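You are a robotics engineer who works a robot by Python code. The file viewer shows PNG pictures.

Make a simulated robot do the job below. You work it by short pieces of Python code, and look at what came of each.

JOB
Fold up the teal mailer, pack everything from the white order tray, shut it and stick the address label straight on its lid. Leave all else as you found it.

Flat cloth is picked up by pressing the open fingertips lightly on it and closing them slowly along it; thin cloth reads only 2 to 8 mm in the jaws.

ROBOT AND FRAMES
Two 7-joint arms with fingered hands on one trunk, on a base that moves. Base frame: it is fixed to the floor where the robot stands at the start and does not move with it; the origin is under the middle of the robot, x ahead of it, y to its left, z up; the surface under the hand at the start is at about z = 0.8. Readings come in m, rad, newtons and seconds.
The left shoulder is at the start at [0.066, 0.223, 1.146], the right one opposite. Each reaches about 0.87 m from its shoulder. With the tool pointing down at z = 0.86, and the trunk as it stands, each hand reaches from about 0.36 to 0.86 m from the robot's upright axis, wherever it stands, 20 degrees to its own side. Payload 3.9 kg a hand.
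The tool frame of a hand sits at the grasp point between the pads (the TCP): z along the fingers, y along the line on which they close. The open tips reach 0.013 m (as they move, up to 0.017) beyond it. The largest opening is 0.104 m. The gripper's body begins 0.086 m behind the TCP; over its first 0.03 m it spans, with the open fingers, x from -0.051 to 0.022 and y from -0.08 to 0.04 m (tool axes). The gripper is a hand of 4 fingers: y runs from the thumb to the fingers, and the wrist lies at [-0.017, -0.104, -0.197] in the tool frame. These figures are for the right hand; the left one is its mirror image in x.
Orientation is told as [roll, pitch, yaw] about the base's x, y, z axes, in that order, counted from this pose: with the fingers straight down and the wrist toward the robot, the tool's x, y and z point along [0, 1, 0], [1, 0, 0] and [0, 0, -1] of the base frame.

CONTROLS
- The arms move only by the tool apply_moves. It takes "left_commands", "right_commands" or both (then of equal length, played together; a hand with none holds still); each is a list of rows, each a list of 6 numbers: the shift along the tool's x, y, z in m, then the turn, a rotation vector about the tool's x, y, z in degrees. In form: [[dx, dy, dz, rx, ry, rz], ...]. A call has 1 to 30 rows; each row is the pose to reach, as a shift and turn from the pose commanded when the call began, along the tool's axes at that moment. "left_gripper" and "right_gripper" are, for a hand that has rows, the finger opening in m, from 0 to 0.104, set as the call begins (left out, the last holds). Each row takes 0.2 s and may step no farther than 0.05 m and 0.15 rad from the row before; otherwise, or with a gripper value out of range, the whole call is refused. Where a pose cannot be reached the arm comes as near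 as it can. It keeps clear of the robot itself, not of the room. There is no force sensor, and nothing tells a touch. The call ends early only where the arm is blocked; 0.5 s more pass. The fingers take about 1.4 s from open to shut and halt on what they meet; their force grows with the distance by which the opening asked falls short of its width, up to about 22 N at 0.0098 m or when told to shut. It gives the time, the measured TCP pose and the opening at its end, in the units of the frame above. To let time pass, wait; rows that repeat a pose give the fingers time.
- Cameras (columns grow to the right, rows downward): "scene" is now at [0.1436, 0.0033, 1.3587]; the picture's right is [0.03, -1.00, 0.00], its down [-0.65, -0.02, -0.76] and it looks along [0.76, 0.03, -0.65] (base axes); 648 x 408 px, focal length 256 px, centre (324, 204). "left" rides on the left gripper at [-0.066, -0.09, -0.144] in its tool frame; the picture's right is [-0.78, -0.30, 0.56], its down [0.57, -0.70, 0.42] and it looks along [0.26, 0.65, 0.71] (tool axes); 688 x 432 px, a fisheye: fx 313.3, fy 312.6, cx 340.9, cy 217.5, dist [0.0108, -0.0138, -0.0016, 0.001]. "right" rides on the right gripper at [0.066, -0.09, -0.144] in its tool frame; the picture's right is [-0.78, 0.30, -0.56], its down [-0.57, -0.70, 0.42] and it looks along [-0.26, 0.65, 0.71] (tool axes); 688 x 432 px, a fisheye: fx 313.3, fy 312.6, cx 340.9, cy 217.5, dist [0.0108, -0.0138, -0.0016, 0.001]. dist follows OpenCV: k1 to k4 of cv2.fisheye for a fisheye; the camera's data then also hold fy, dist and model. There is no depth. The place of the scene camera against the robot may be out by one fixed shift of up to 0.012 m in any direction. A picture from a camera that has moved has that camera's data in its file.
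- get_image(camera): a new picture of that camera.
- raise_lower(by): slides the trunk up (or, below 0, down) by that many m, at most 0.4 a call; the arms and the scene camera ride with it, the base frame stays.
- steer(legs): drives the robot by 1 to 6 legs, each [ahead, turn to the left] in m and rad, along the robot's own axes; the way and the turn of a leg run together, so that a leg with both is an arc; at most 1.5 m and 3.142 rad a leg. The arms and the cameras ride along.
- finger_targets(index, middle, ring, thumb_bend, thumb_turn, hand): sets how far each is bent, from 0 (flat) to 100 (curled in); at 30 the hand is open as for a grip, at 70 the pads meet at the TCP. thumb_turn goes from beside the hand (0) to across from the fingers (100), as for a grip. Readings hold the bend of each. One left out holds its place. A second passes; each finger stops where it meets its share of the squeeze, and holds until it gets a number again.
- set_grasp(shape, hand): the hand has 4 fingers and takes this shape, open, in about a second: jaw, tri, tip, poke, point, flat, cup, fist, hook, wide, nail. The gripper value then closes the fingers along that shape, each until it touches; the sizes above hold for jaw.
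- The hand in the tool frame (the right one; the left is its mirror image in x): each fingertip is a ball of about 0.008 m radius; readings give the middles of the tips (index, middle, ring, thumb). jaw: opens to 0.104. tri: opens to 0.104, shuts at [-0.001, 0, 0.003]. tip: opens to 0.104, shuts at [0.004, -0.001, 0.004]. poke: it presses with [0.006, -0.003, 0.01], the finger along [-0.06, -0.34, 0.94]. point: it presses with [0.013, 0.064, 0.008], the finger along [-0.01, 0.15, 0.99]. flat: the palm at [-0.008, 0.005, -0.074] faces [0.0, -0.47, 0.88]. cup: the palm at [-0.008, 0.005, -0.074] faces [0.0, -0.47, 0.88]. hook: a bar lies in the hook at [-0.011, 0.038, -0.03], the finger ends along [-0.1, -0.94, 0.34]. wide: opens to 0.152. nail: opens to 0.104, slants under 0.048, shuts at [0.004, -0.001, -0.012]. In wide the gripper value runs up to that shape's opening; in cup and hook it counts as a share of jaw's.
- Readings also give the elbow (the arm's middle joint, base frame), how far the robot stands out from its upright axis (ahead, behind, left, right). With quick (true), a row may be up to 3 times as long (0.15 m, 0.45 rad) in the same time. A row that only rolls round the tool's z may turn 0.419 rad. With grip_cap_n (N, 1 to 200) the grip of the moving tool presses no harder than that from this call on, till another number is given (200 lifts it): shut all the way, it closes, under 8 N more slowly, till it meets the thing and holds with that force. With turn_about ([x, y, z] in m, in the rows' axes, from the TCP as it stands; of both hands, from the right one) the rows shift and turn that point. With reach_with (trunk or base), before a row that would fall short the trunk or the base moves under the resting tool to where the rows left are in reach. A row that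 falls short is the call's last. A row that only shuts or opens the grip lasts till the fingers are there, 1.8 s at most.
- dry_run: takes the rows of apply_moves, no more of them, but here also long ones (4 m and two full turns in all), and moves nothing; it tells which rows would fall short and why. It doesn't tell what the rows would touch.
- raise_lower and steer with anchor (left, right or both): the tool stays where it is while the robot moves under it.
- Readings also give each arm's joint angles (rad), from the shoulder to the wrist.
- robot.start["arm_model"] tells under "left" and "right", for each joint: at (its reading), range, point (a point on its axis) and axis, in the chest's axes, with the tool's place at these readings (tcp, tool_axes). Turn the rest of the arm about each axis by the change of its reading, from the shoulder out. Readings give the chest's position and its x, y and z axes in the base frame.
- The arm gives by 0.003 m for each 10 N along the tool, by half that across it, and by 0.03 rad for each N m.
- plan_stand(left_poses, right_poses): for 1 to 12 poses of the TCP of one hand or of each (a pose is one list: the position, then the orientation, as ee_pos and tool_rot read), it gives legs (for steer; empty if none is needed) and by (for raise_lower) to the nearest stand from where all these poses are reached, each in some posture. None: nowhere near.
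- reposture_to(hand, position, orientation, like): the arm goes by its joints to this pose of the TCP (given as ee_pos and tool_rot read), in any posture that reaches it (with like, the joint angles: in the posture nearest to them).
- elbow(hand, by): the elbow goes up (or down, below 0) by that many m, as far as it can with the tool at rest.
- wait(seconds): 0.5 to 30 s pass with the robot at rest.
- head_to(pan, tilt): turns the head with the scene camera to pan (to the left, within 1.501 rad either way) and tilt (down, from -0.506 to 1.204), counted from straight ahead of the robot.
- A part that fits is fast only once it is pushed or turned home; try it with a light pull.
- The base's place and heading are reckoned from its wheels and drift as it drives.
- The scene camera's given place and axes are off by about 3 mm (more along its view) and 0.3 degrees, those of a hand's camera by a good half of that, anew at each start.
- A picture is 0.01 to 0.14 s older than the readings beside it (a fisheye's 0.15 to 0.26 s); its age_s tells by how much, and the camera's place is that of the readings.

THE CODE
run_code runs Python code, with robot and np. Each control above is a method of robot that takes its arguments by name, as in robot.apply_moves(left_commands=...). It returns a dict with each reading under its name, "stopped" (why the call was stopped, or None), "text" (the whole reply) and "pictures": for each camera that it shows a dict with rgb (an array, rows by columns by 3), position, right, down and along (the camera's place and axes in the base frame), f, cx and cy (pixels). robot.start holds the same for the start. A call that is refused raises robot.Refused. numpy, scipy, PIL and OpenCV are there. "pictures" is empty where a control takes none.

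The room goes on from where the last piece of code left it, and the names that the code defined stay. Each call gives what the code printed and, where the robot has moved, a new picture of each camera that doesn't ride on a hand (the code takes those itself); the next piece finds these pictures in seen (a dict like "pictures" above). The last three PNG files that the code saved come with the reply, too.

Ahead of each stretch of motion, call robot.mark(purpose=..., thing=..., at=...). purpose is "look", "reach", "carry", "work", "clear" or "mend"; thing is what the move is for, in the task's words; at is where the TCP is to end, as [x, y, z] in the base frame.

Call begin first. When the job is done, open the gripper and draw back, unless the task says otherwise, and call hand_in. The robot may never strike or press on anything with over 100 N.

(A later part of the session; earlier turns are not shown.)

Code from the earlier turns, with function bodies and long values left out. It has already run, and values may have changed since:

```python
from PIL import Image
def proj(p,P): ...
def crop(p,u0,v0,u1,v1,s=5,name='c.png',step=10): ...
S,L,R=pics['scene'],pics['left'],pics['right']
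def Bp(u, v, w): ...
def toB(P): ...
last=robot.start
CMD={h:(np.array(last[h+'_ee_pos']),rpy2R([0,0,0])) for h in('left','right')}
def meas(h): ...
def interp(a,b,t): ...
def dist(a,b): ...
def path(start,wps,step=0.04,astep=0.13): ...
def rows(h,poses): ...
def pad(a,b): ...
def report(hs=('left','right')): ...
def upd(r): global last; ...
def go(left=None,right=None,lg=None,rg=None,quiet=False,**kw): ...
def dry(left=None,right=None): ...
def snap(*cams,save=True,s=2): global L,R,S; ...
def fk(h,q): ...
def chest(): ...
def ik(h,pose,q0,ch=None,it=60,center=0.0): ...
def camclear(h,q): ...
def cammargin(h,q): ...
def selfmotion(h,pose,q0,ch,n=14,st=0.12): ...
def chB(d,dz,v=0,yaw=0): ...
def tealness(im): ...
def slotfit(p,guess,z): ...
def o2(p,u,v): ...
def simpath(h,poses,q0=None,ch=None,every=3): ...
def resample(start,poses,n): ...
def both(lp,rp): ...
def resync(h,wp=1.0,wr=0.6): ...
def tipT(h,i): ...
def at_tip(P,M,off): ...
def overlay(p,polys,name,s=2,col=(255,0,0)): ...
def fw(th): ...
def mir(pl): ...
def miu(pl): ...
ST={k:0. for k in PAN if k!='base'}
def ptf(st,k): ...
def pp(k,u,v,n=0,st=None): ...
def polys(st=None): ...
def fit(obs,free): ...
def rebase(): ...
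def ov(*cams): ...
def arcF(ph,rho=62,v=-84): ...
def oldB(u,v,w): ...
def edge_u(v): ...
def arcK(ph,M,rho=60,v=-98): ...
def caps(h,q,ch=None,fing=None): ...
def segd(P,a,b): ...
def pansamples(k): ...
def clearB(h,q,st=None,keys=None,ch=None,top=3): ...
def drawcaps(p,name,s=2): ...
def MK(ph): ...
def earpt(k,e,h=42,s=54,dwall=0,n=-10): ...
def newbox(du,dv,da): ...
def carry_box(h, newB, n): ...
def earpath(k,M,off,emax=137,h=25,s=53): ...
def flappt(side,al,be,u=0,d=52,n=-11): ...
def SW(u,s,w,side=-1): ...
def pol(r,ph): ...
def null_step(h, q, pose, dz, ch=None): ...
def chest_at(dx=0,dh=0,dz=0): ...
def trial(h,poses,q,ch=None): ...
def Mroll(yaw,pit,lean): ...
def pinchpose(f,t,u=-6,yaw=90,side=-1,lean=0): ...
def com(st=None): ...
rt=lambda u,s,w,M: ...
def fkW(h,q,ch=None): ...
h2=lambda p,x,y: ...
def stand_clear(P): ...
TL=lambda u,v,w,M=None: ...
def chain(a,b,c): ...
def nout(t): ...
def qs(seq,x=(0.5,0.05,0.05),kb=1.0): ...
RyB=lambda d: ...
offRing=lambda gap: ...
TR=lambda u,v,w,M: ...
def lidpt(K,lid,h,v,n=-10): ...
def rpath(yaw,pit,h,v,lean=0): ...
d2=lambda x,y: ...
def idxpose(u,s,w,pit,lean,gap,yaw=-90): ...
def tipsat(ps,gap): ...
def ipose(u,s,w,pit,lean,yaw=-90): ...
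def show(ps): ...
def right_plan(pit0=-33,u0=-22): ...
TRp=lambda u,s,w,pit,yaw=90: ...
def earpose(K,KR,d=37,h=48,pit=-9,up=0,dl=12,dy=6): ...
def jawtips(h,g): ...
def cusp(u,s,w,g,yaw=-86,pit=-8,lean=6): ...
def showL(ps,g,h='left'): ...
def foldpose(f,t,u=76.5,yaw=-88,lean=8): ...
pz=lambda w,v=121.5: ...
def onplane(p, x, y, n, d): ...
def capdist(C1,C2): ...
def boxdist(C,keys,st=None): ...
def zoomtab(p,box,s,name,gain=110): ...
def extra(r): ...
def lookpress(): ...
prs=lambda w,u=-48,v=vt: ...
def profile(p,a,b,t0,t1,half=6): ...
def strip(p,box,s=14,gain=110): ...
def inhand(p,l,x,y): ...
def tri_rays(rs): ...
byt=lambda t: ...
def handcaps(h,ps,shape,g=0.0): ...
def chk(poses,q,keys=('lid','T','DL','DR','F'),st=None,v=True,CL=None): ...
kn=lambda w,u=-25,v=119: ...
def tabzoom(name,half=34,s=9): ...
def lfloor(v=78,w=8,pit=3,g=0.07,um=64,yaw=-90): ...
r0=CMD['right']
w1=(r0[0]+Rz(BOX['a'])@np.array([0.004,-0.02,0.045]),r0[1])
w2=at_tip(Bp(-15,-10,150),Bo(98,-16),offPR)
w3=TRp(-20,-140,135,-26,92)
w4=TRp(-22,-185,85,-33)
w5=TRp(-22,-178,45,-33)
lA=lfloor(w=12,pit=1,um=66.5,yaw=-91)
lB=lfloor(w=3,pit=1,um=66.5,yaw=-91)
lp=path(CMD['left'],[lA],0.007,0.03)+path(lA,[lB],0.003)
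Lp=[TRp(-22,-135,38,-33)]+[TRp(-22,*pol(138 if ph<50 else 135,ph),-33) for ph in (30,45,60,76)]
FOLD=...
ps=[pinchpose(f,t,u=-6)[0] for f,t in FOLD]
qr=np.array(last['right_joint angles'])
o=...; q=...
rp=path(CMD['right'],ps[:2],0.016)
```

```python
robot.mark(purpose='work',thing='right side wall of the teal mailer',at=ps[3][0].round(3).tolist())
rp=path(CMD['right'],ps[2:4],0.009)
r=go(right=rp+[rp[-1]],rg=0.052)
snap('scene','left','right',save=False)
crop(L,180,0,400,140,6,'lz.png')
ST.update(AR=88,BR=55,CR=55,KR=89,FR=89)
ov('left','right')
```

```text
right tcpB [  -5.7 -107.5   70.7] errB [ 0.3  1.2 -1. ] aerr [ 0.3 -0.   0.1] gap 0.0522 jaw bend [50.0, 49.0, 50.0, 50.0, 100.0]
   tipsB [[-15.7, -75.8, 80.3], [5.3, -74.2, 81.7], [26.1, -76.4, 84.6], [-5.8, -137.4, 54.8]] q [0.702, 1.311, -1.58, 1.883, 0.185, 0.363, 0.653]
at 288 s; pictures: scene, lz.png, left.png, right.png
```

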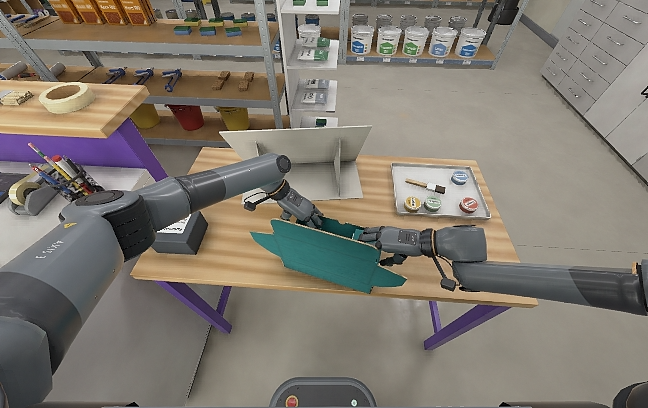

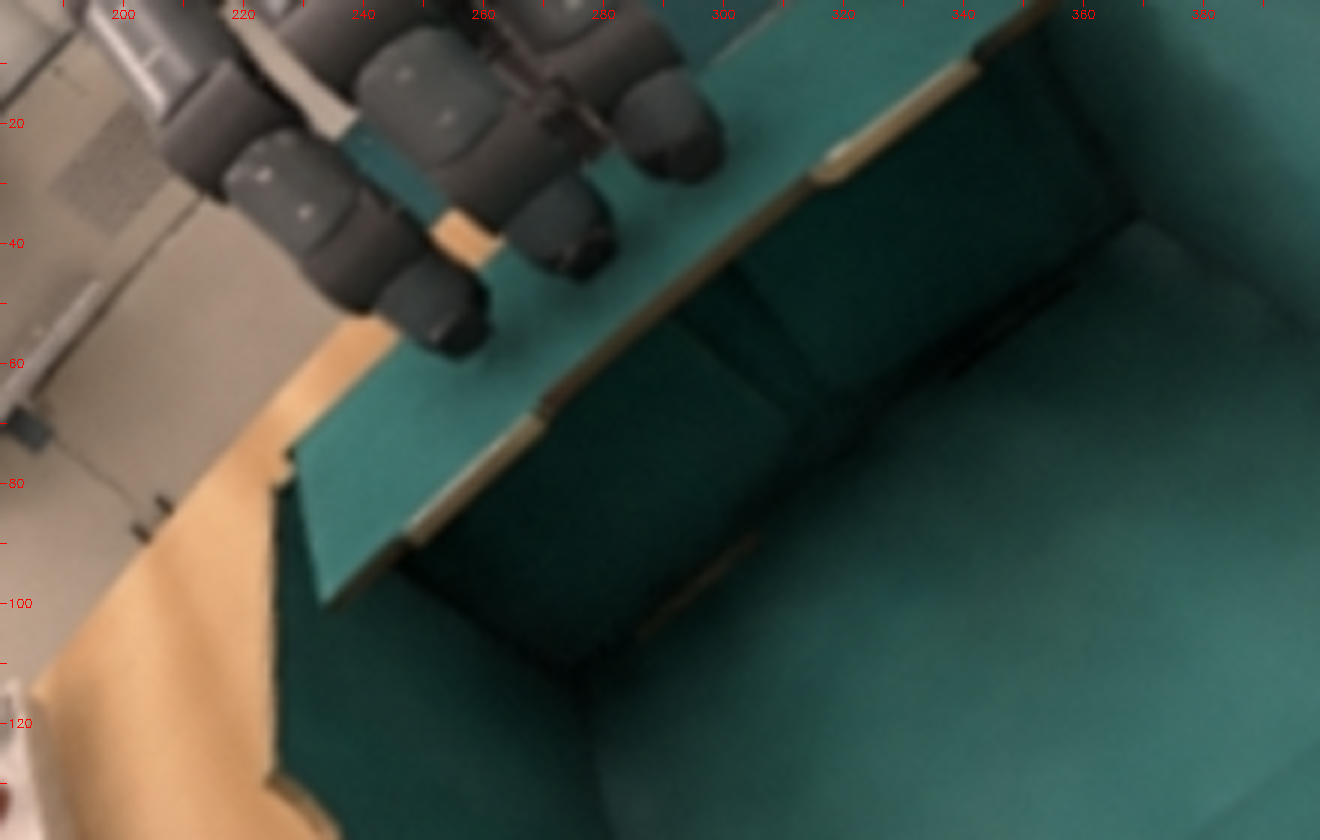

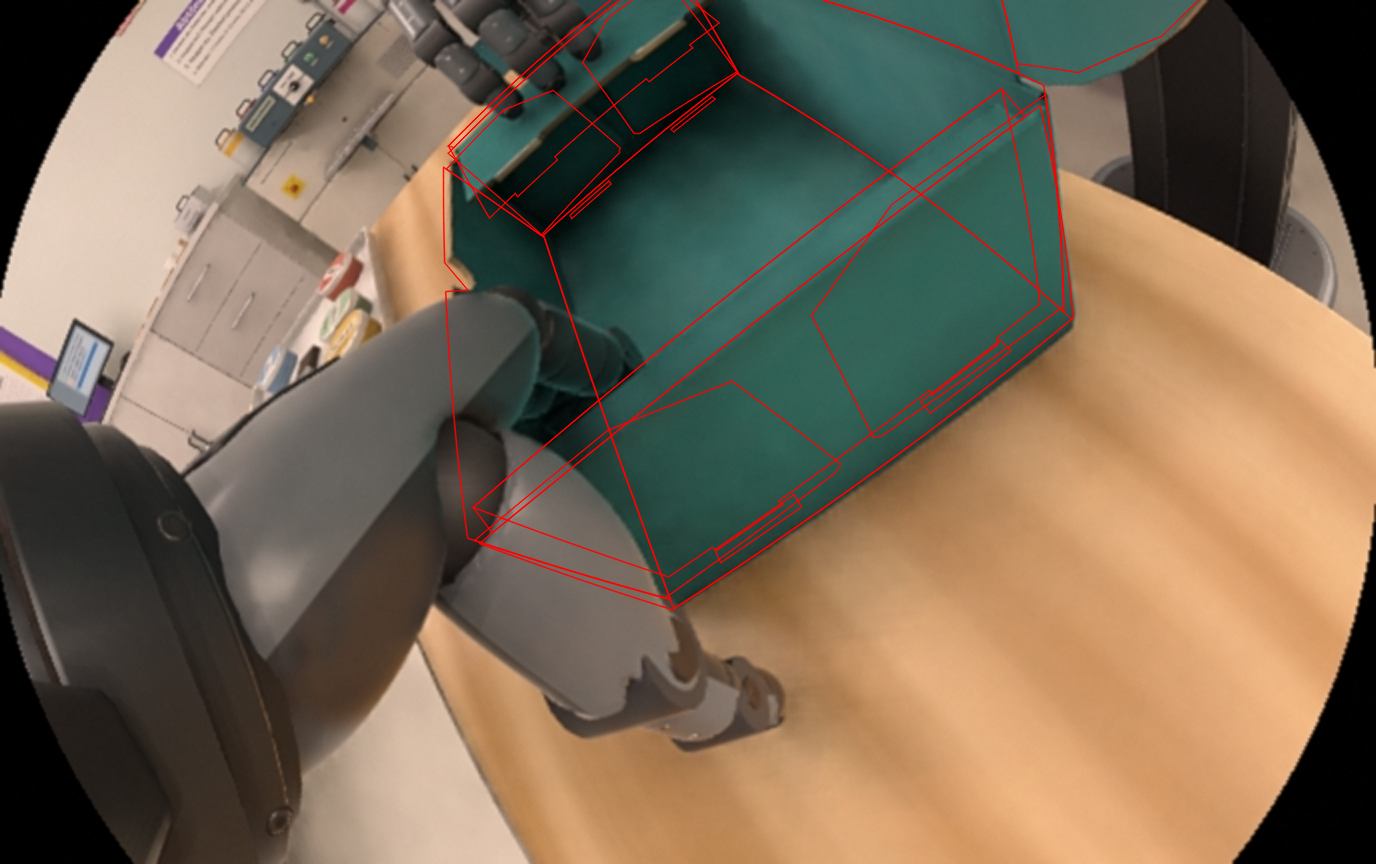

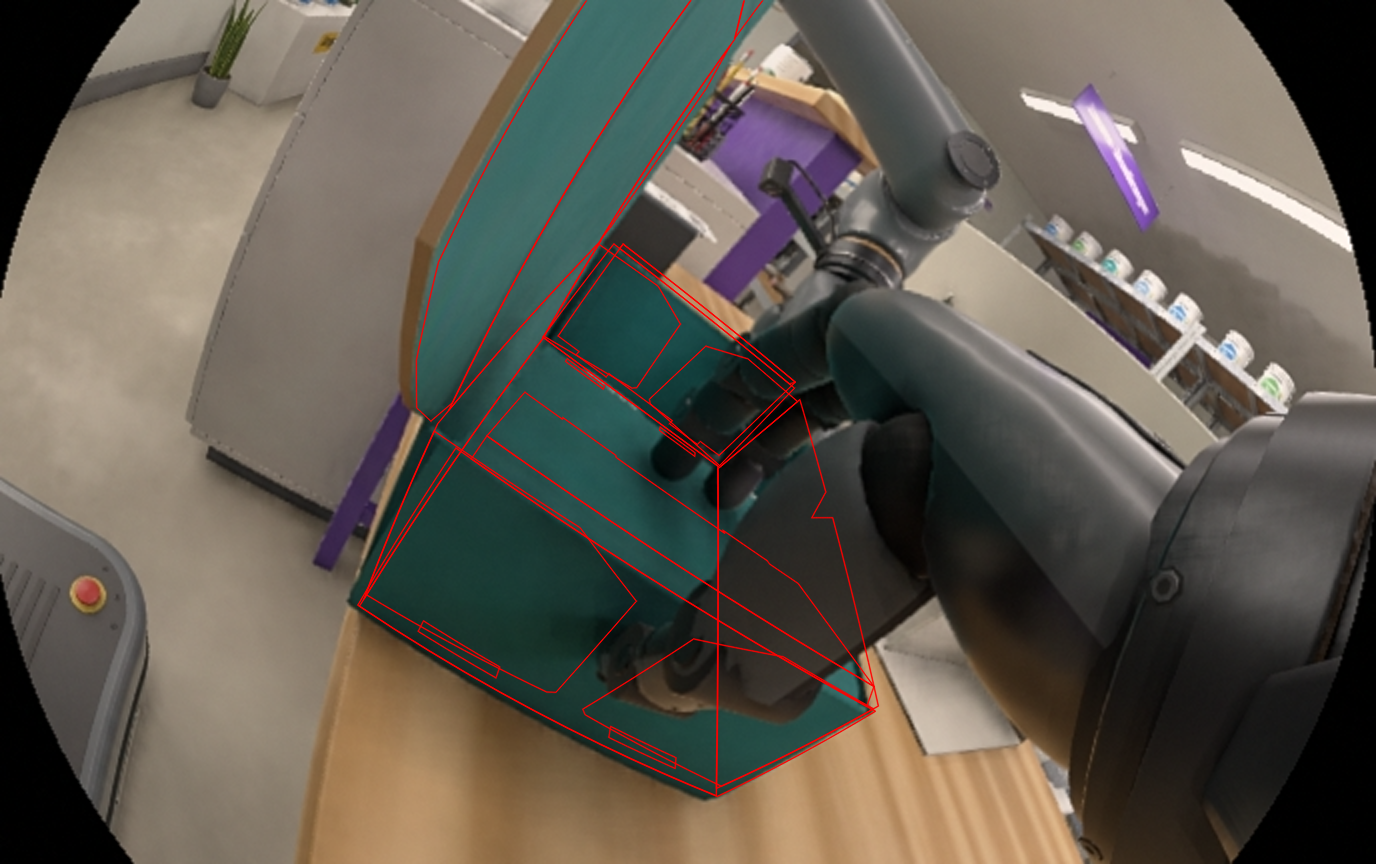

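```python
robot.mark(purpose='work',thing='right side wall of the teal mailer',at=ps[5][0].round(3).tolist())
rp=path(CMD['right'],ps[4:5],0.006)
r=go(right=rp,rg=0.048,grip_cap_n=14)
e=(meas('right')[0]-CMD['right'][0])*1000
if np.linalg.norm(e)<4:
    rp=path(CMD['right'],ps[5:6],0.005)
    r=go(right=rp+[rp[-1]],rg=0.038)
snap('scene','left','right',save=False)
crop(L,180,0,400,140,6,'lz.png')
ST.update(AR=89,BR=72,CR=72)
ov('left','right')
```

```text
right tcpB [  -6.1 -108.1   60.3] errB [-0.1 -0.9  0.4] aerr [-0.  -0.2  0. ] gap 0.0481 jaw bend [52.0, 52.0, 51.0, 50.0, 100.0]
   tipsB [[-16.5, -78.0, 64.1], [5.0, -76.3, 63.7], [25.6, -76.8, 67.7], [-6.8, -139.3, 49.2]] q [0.899, 1.293, -1.766, 1.906, 0.093, 0.22, 0.815]
right tcpB [  -5.9 -108.5   50.9] errB [ 0.1 -1.8  0.4] aerr [-0.2  0.  -0.1] gap 0.0383 jaw bend [56.0, 55.0, 58.0, 55.0, 100.0]
   tipsB [[-14.6, -82.2, 48.3], [4.8, -81.0, 48.7], [24.4, -86.0, 50.8], [-6.0, -134.0, 46.8]] q [1.246, 1.199, -2.108, 1.915, 0.058, 0.082, 1.023]
at 290 s; pictures: scene, lz.png, left.png, right.png
```

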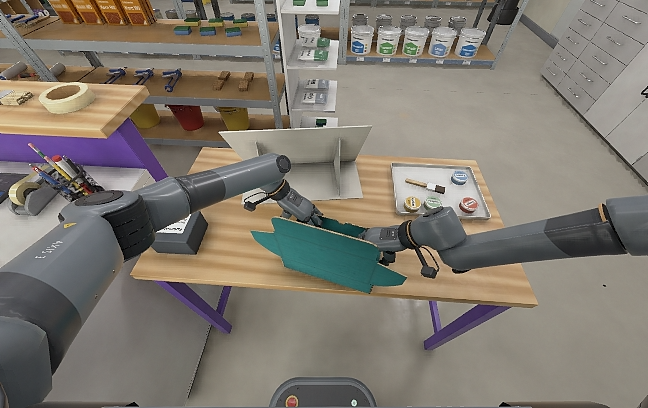

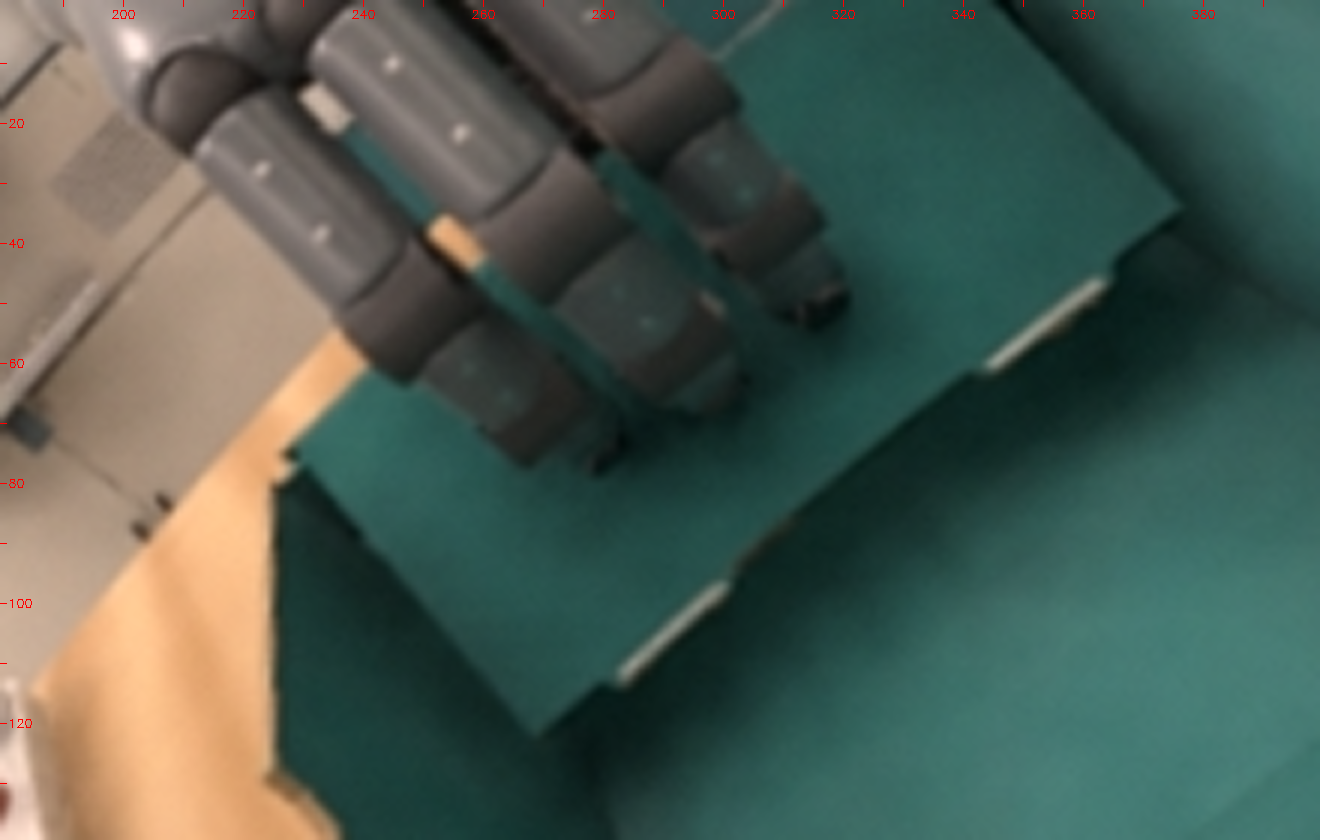

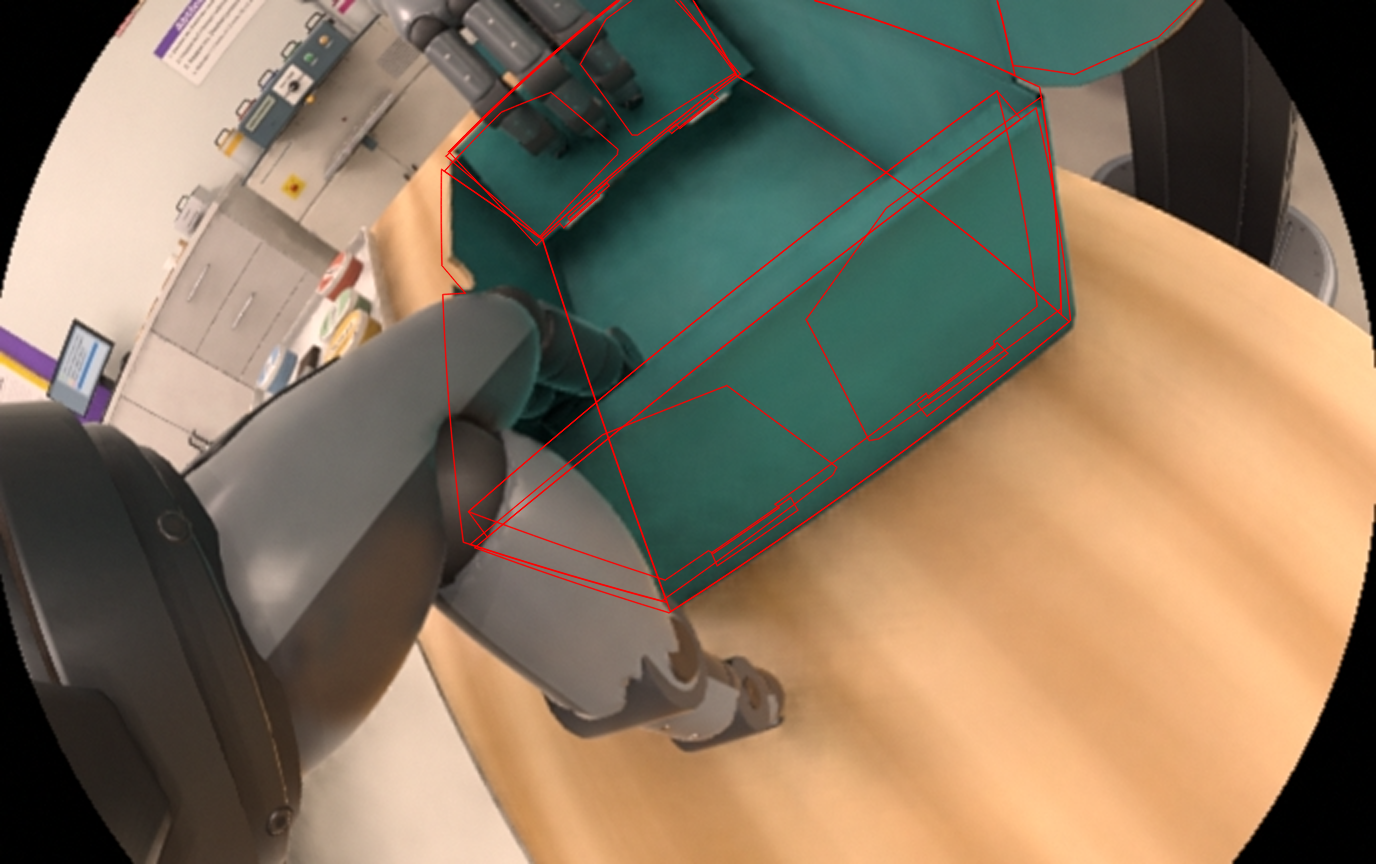

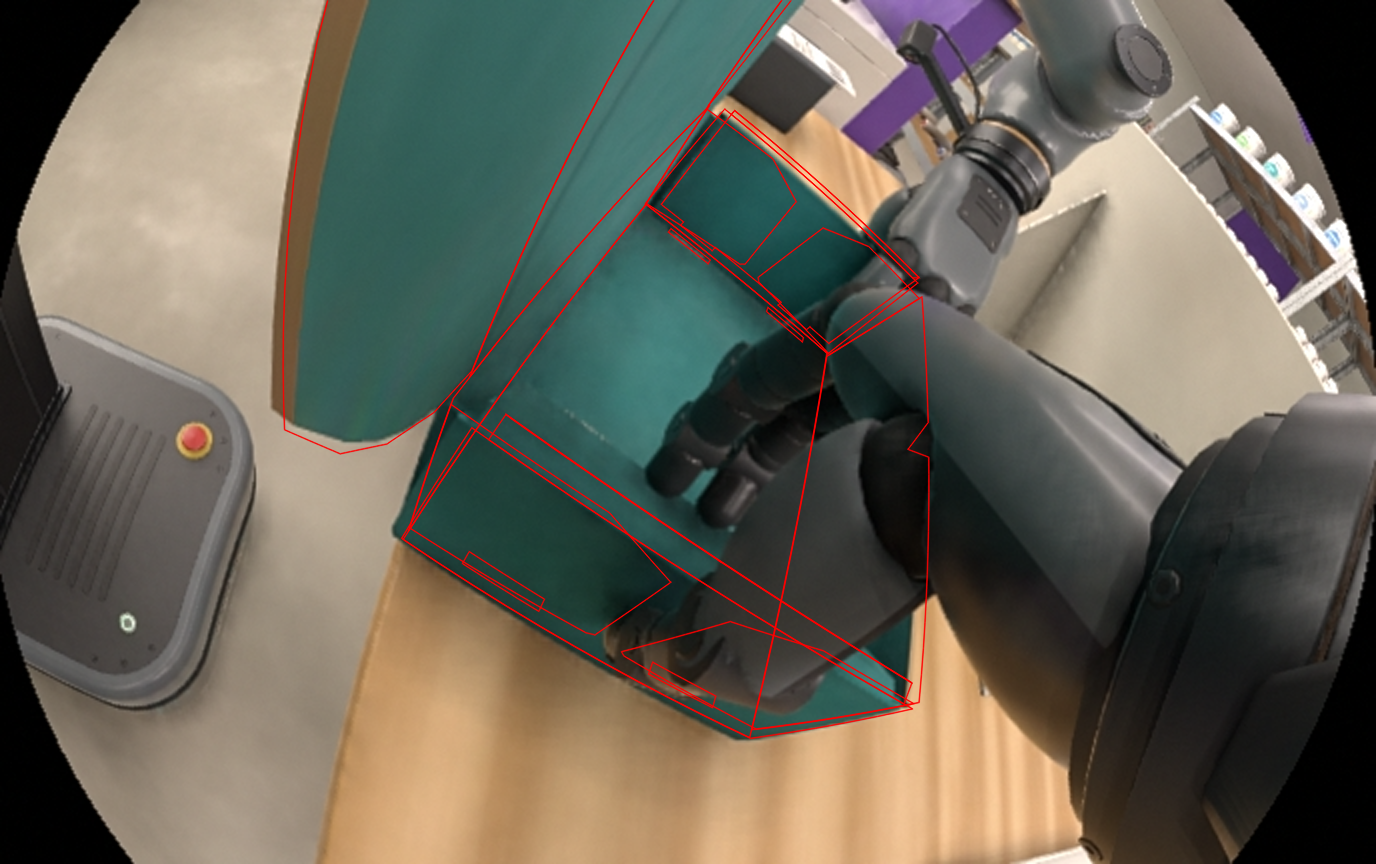

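```python
pa=pinchpose((28,38),(-9.3,35),u=-6)[0]; pb=pinchpose((16.5,30),(-9,27.5),u=-6)[0]
robot.mark(purpose='work',thing='right side wall of the teal mailer',at=pb[0].round(3).tolist())
r=go(right=path(CMD['right'],[pa],0.005),rg=0.022)
e=(meas('right')[0]-CMD['right'][0])*1000
if np.linalg.norm(e)<4:
    r=go(right=path(CMD['right'],[pb],0.003)+[pb],rg=0.0)
print(extra(r))
snap('scene','left','right',save=False)
def tabzoomR(name,p=None,half=30,s=11,side=-1,gain=75):
    p=p or L; ims=[]
    for u in (38,-38):
        c=proj(p,Bp(u,side*117,1)).round().astype(int); ims.append(zoomtab(p,(c[0]-half,c[1]-26,c[0]+half,c[1]+26),s,'tmp.jpg',gain=gain))
    a=np.hstack(ims); Image.fromarray(a).save(name); return a
tz0=tabzoomR('tz.png')
crop(L,180,0,400,140,6,'lz.png')
Image.fromarray(R['rgb']).resize((1376,864),Image.LANCZOS).save('right.png')
```

```text
right tcpB [  -5.9 -118.    40.3] errB [ 0.1 -2.6  0.8] aerr [-0.1 -0.2 -0.3] gap 0.0278 jaw bend [64.0, 63.0, 62.0, 60.0, 100.0]
   tipsB [[-13.6, -99.7, 38.8], [4.9, -99.1, 39.7], [25.0, -98.8, 41.6], [-6.1, -132.9, 38.2]] q [1.138, 1.225, -2.028, 1.892, 0.047, 0.105, 0.967]
right tcpB [  -6.1 -119.3   39.9] errB [-0.1  1.7  8.2] aerr [-0.2 -0.4  0.3] gap 0.0223 jaw bend [63.0, 64.0, 63.0, 62.0, 100.0]
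   tipsB [[-14.2, -101.8, 38.3], [4.5, -101.8, 40.1], [25.2, -101.9, 41.9], [-6.1, -134.2, 37.6]] q [1.1, 1.232, -1.993, 1.878, 0.044, 0.131, 0.942]
[]
at 293 s; pictures: scene, tz.png, lz.png, right.png
```

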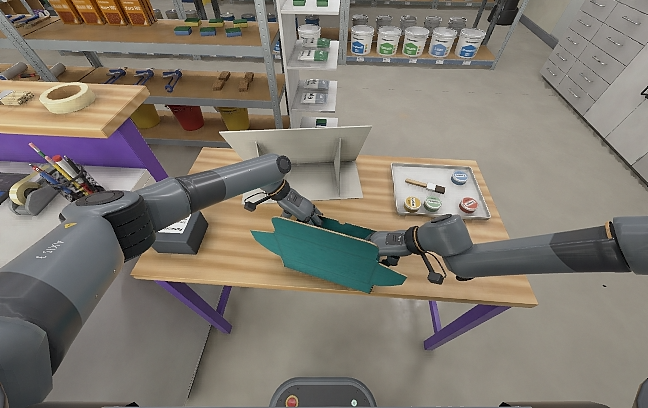

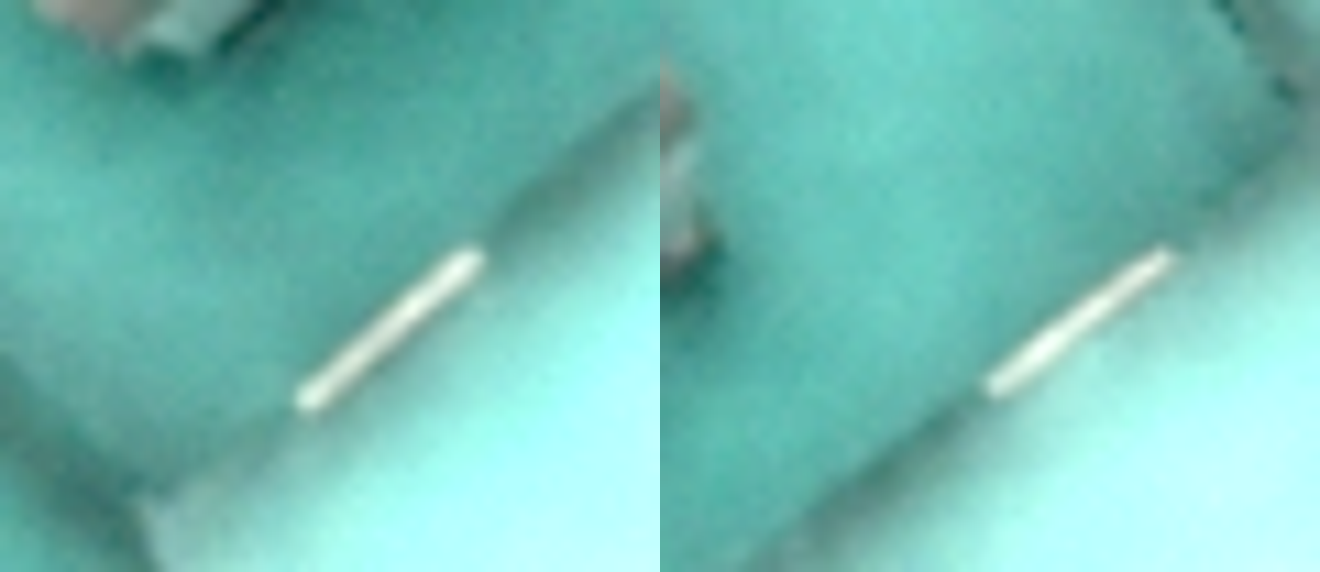

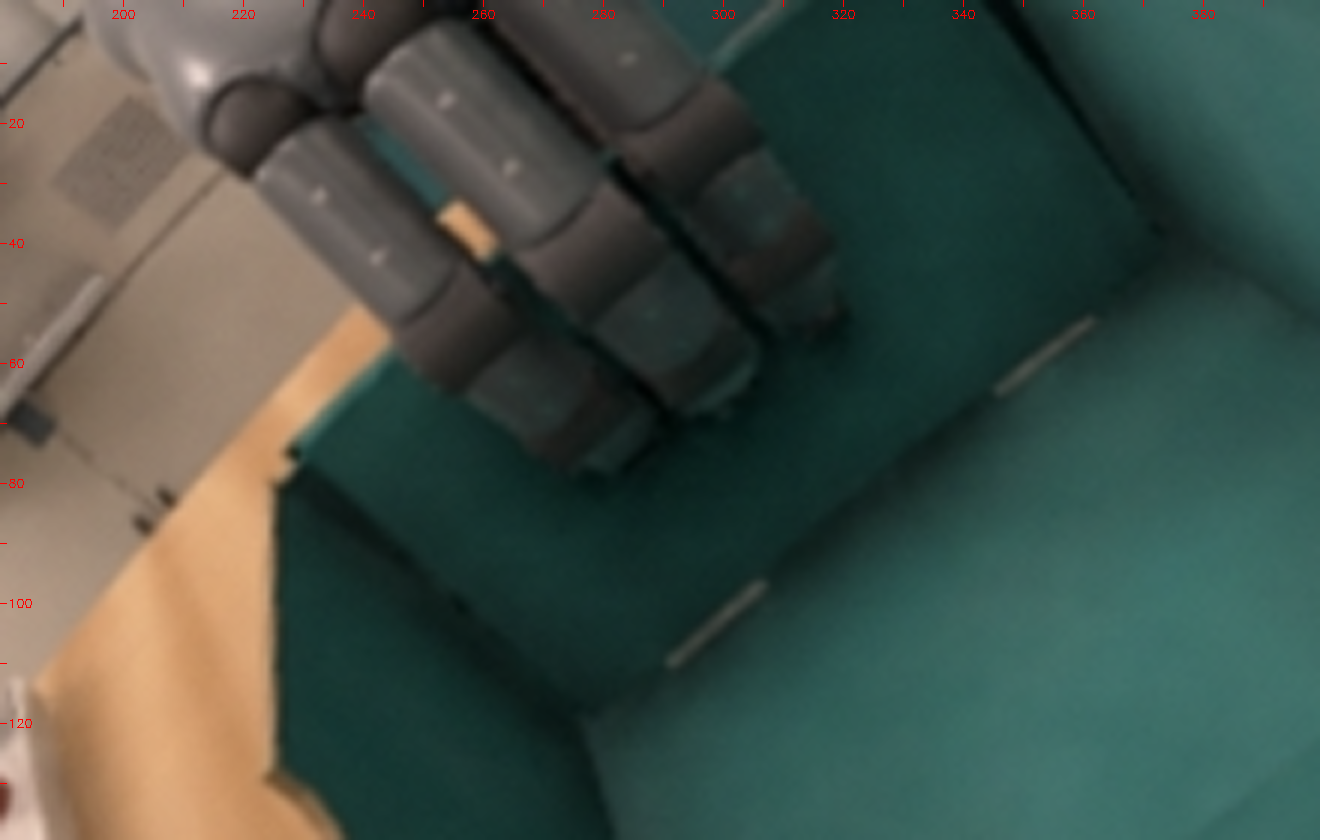

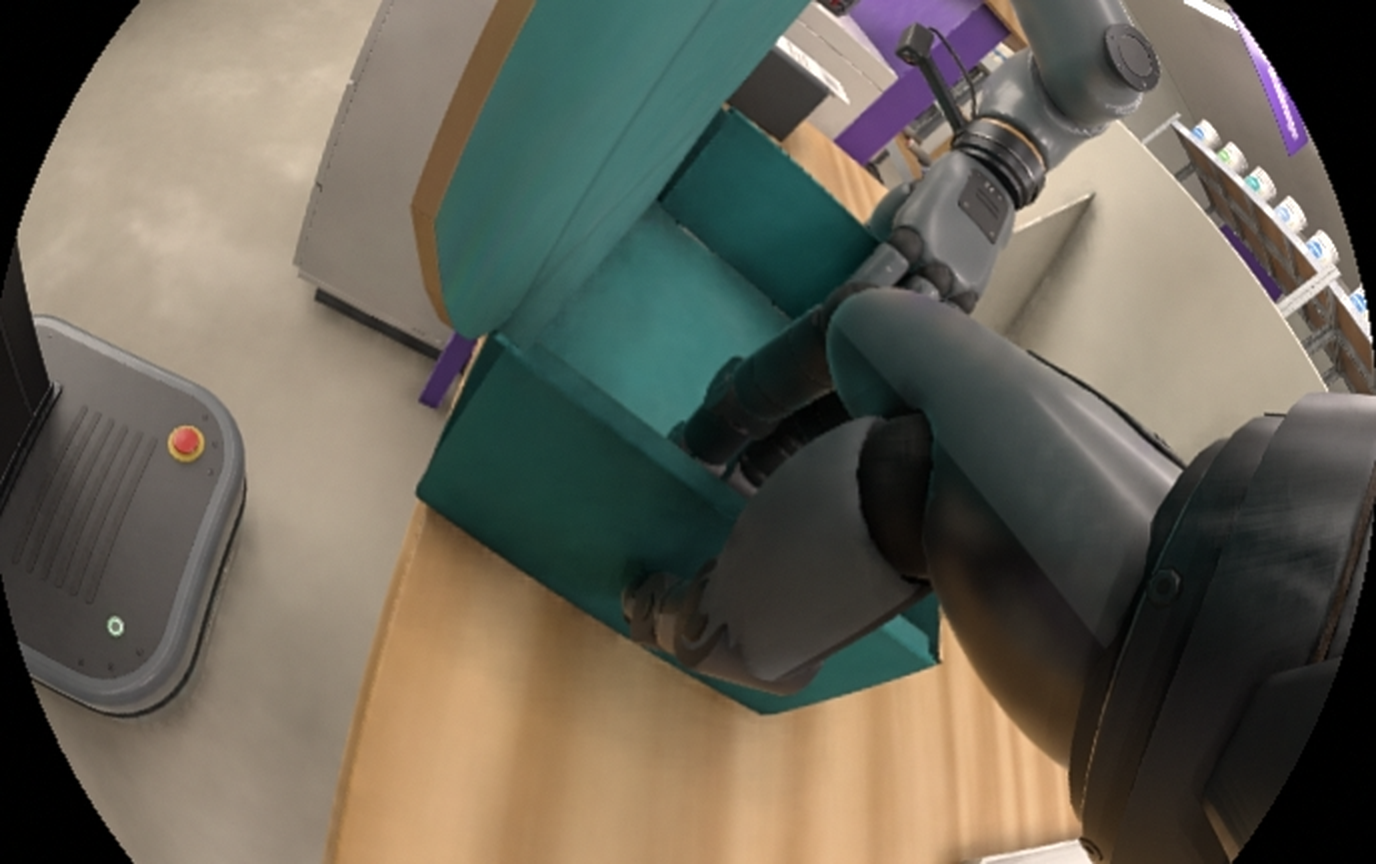

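```python
def sw(p,x,y,u):
    P=onplane(p,x,y,np.array([1,0,0.]),u); return (round(124.5+P[1],1),round(P[2],1))
for nm,(x,y,u) in {'tabF far':(290.7,110,50),'tabF near':(306.7,96.3,26),'tabK far':(345.3,64.7,-26),'tabK near':(361.7,52.3,-50),'C corner far':(276,118.5,66.5),'top far':(228,75,69.5)}.items():
    print(nm,sw(L,x,y,u))
for u in (50,26,-26,-50):
    print(u,[proj(L,SW(u,s,w)).round(1).tolist() for s,w in ((7,0),(15,0),(22,0),(22,4))])
crop(R,200,140,400,300,6,'rz.png')
print(toB(L['position']))
```

```text
tabF far (np.float64(5.0), np.float64(-7.3))
tabF near (np.float64(0.8), np.float64(-9.8))
tabK far (np.float64(90.2), np.float64(34.7))
tabK near (np.float64(42.7), np.float64(10.4))
C corner far (np.float64(15.9), np.float64(2.7))
top far (np.float64(-5.7), np.float64(73.1))
50 [[286.9, 106.9], [288.1, 109.9], [289.3, 112.5], [286.9, 110.4]]
26 [[302.6, 93.0], [304.2, 95.7], [305.6, 98.2], [303.3, 95.9]]
-26 [[338.0, 63.3], [340.3, 65.5], [342.3, 67.5], [340.2, 65.0]]
-50 [[354.7, 50.1], [357.3, 52.1], [359.6, 53.8], [357.6, 51.2]]
[-10.34311202 207.65379124 156.5       ]
at 293 s; pictures: rz.png
```

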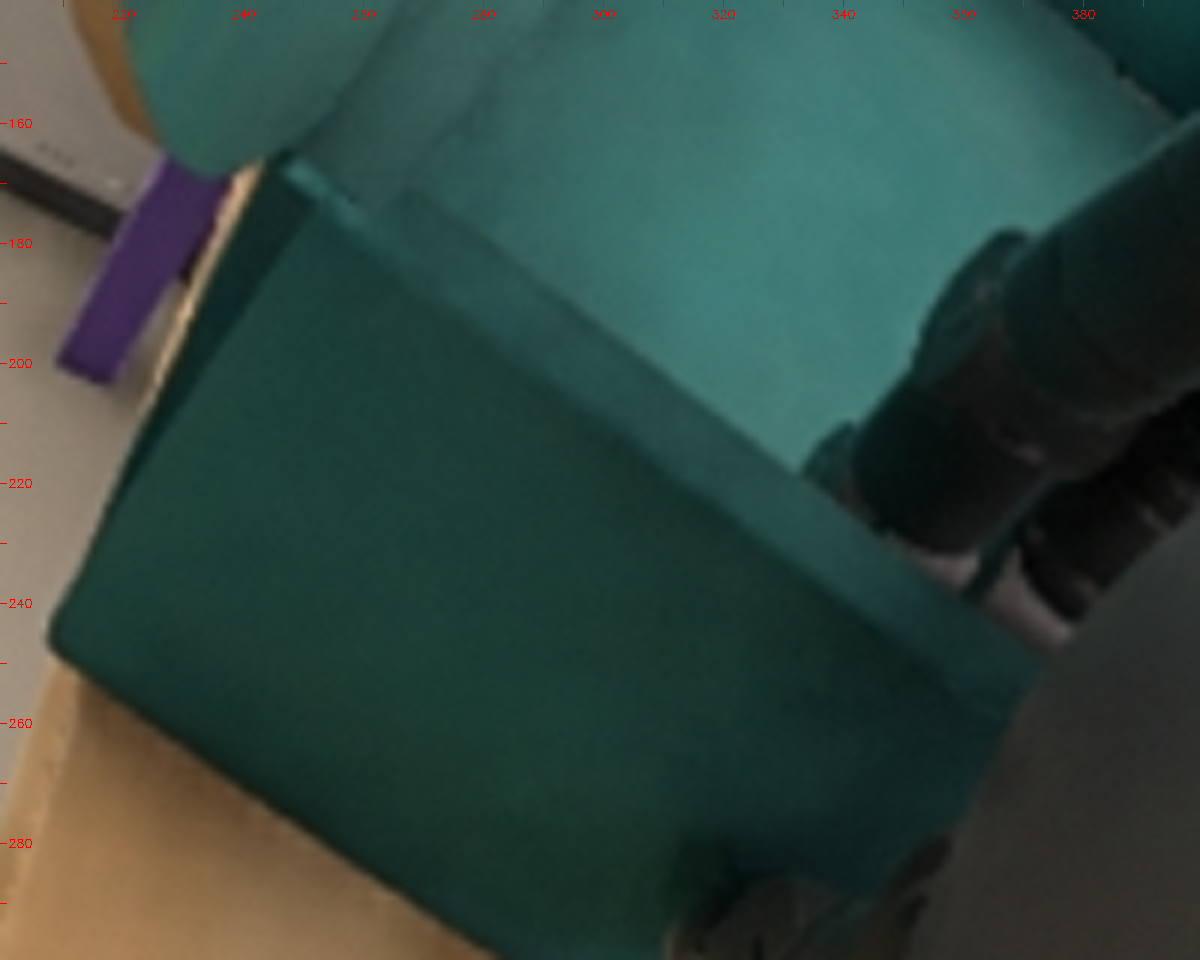

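```python
pc=(CMD['right'][0]+np.array([0,0,0.0085]),CMD['right'][1])
robot.mark(purpose='work',thing='right side wall of the teal mailer',at=pc[0].round(3).tolist())
r=go(right=path(CMD['right'],[pc],0.004)+[pc],rg=0.0,grip_cap_n=22)
print(extra(r))
snap('scene','left','right',save=False)
tz1=tabzoomR('tz.png')
crop(L,180,0,400,140,6,'lz.png')
crop(R,200,140,400,300,6,'rz.png')
```

```text
right tcpB [  -5.8 -120.9   40.6] errB [0.2 0.1 0.4] aerr [ 0.1 -0.2  0.2] gap 0.0189 jaw bend [64.0, 64.0, 64.0, 64.0, 100.0]
   tipsB [[-14.5, -104.6, 38.4], [4.9, -104.4, 38.9], [25.1, -105.1, 42.7], [-5.4, -134.7, 37.2]] q [1.103, 1.243, -1.997, 1.887, 0.045, 0.134, 0.944]
[]
at 295 s; pictures: scene, tz.png, lz.png, rz.png
```

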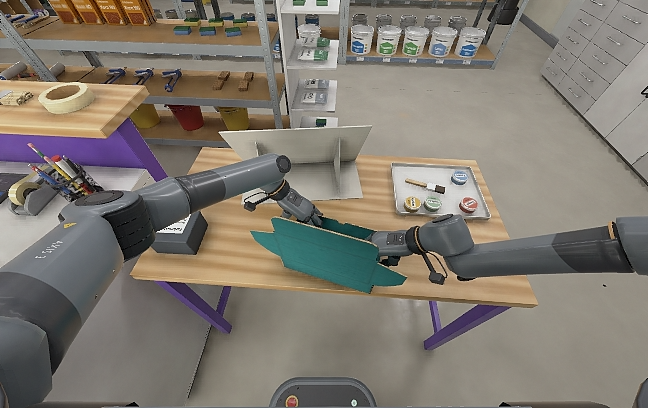

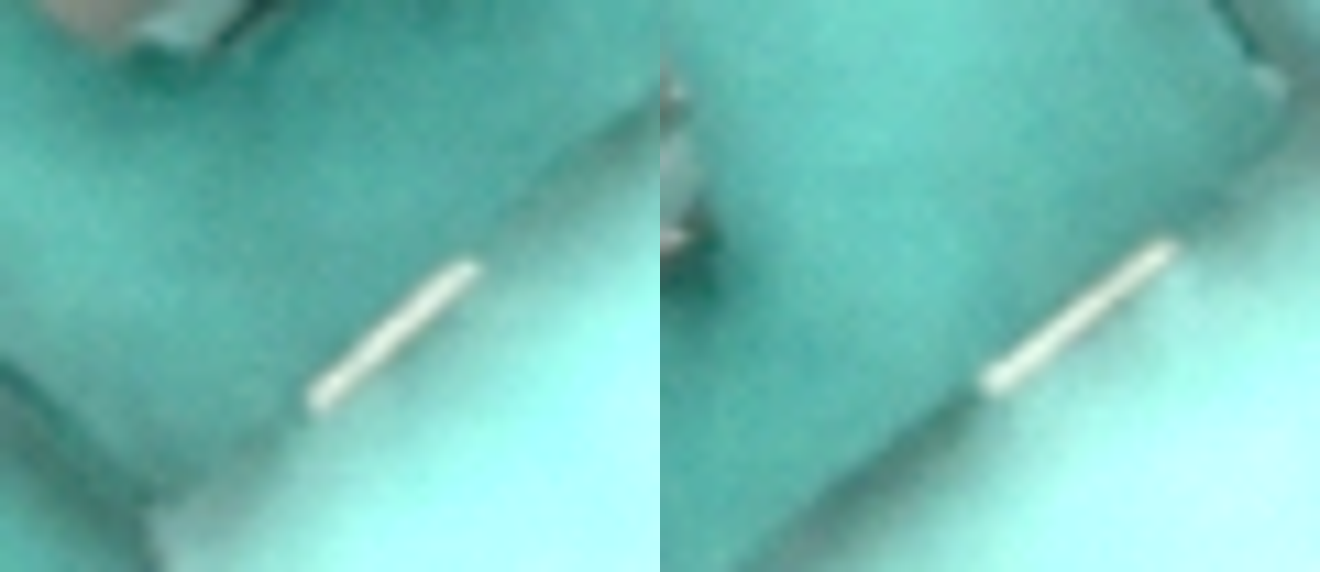

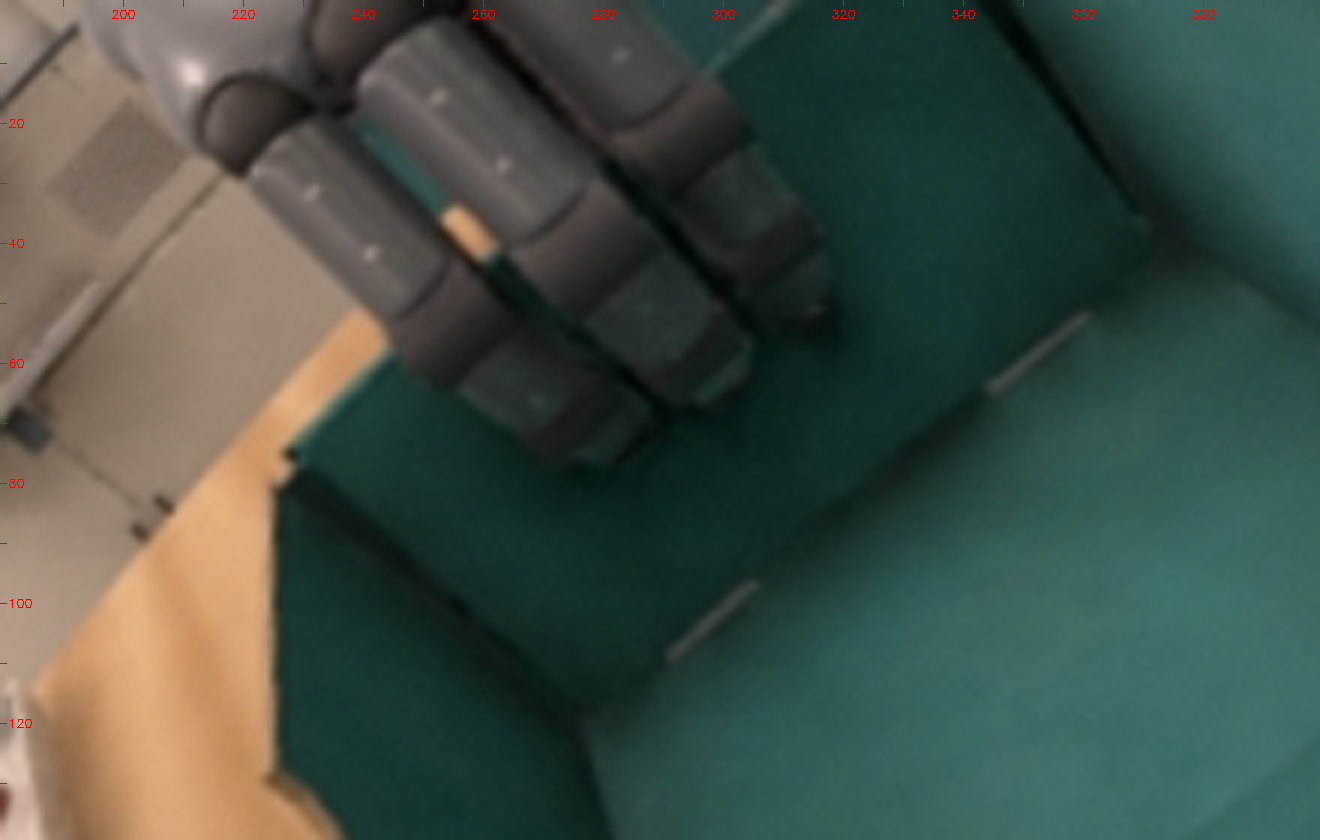

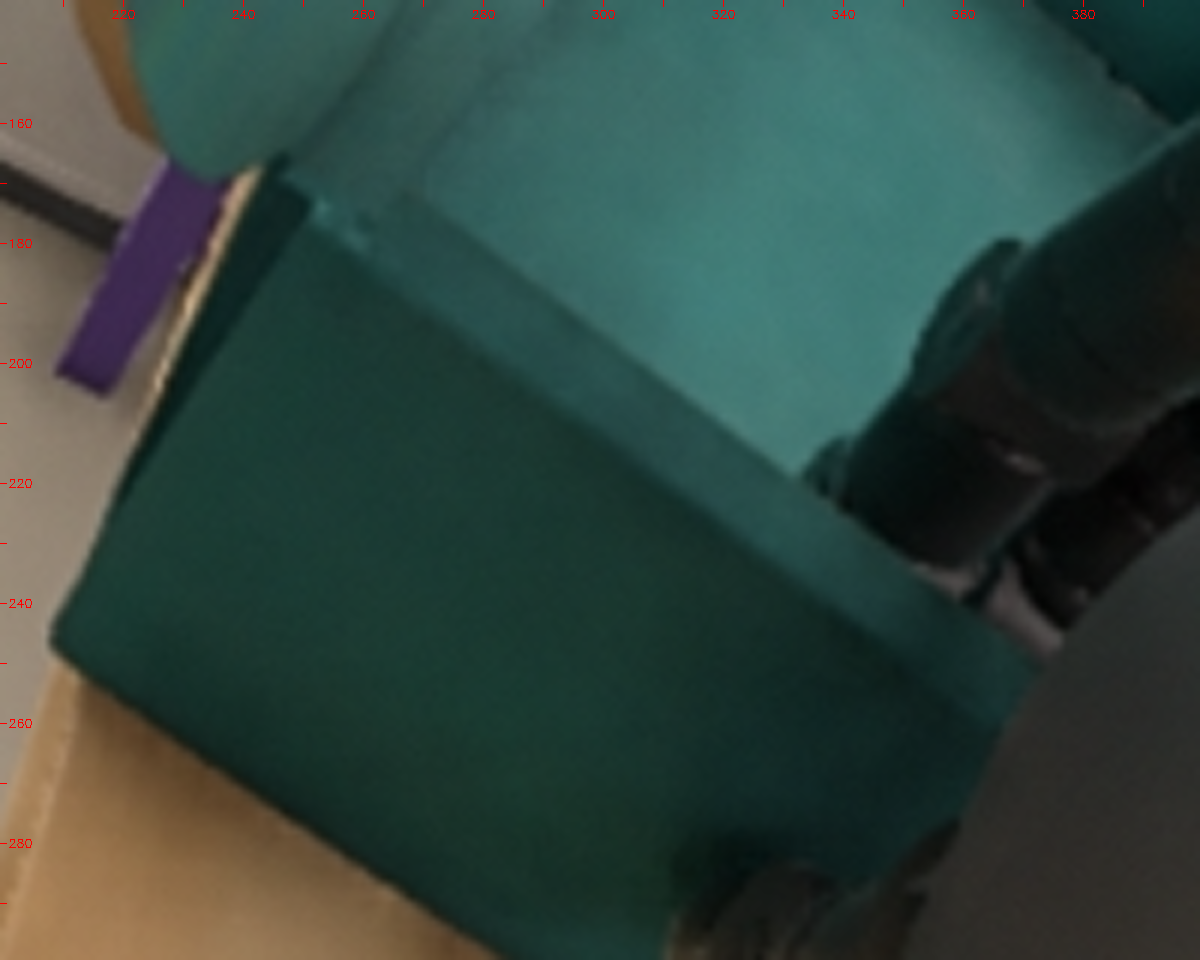

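```python
pd,g,pit=pinchpose((17.5,43.3),(-9.7,37.0),u=-6); print(pit,toB(pd[0]))
robot.mark(purpose='work',thing='right side wall of the teal mailer',at=pd[0].round(3).tolist())
r=go(right=path(CMD['right'],[pd],0.004,0.05)+[pd],rg=0.0)
print(extra(r))
snap('scene','left','right',save=False)
tz2=tabzoomR('tz.png')
crop(L,180,0,400,140,6,'lz.png')
crop(R,200,140,400,300,6,'rz.png')
```

```text
-13.040761033896661 [  -6.         -121.27693253   43.07262935]
right tcpB [  -4.9 -122.8   40.9] errB [ 1.1 -1.5 -2.2] aerr [-0.3 -0.1  0.2] gap 0.012 jaw bend [69.0, 69.0, 67.0, 67.0, 100.0]
   tipsB [[-13.3, -111.2, 40.3], [6.1, -111.6, 41.3], [26.4, -109.9, 44.9], [-5.0, -131.5, 38.0]] q [0.883, 1.283, -1.785, 1.866, 0.075, 0.229, 0.81]
[]
at 296 s; pictures: scene, tz.png, lz.png, rz.png
```

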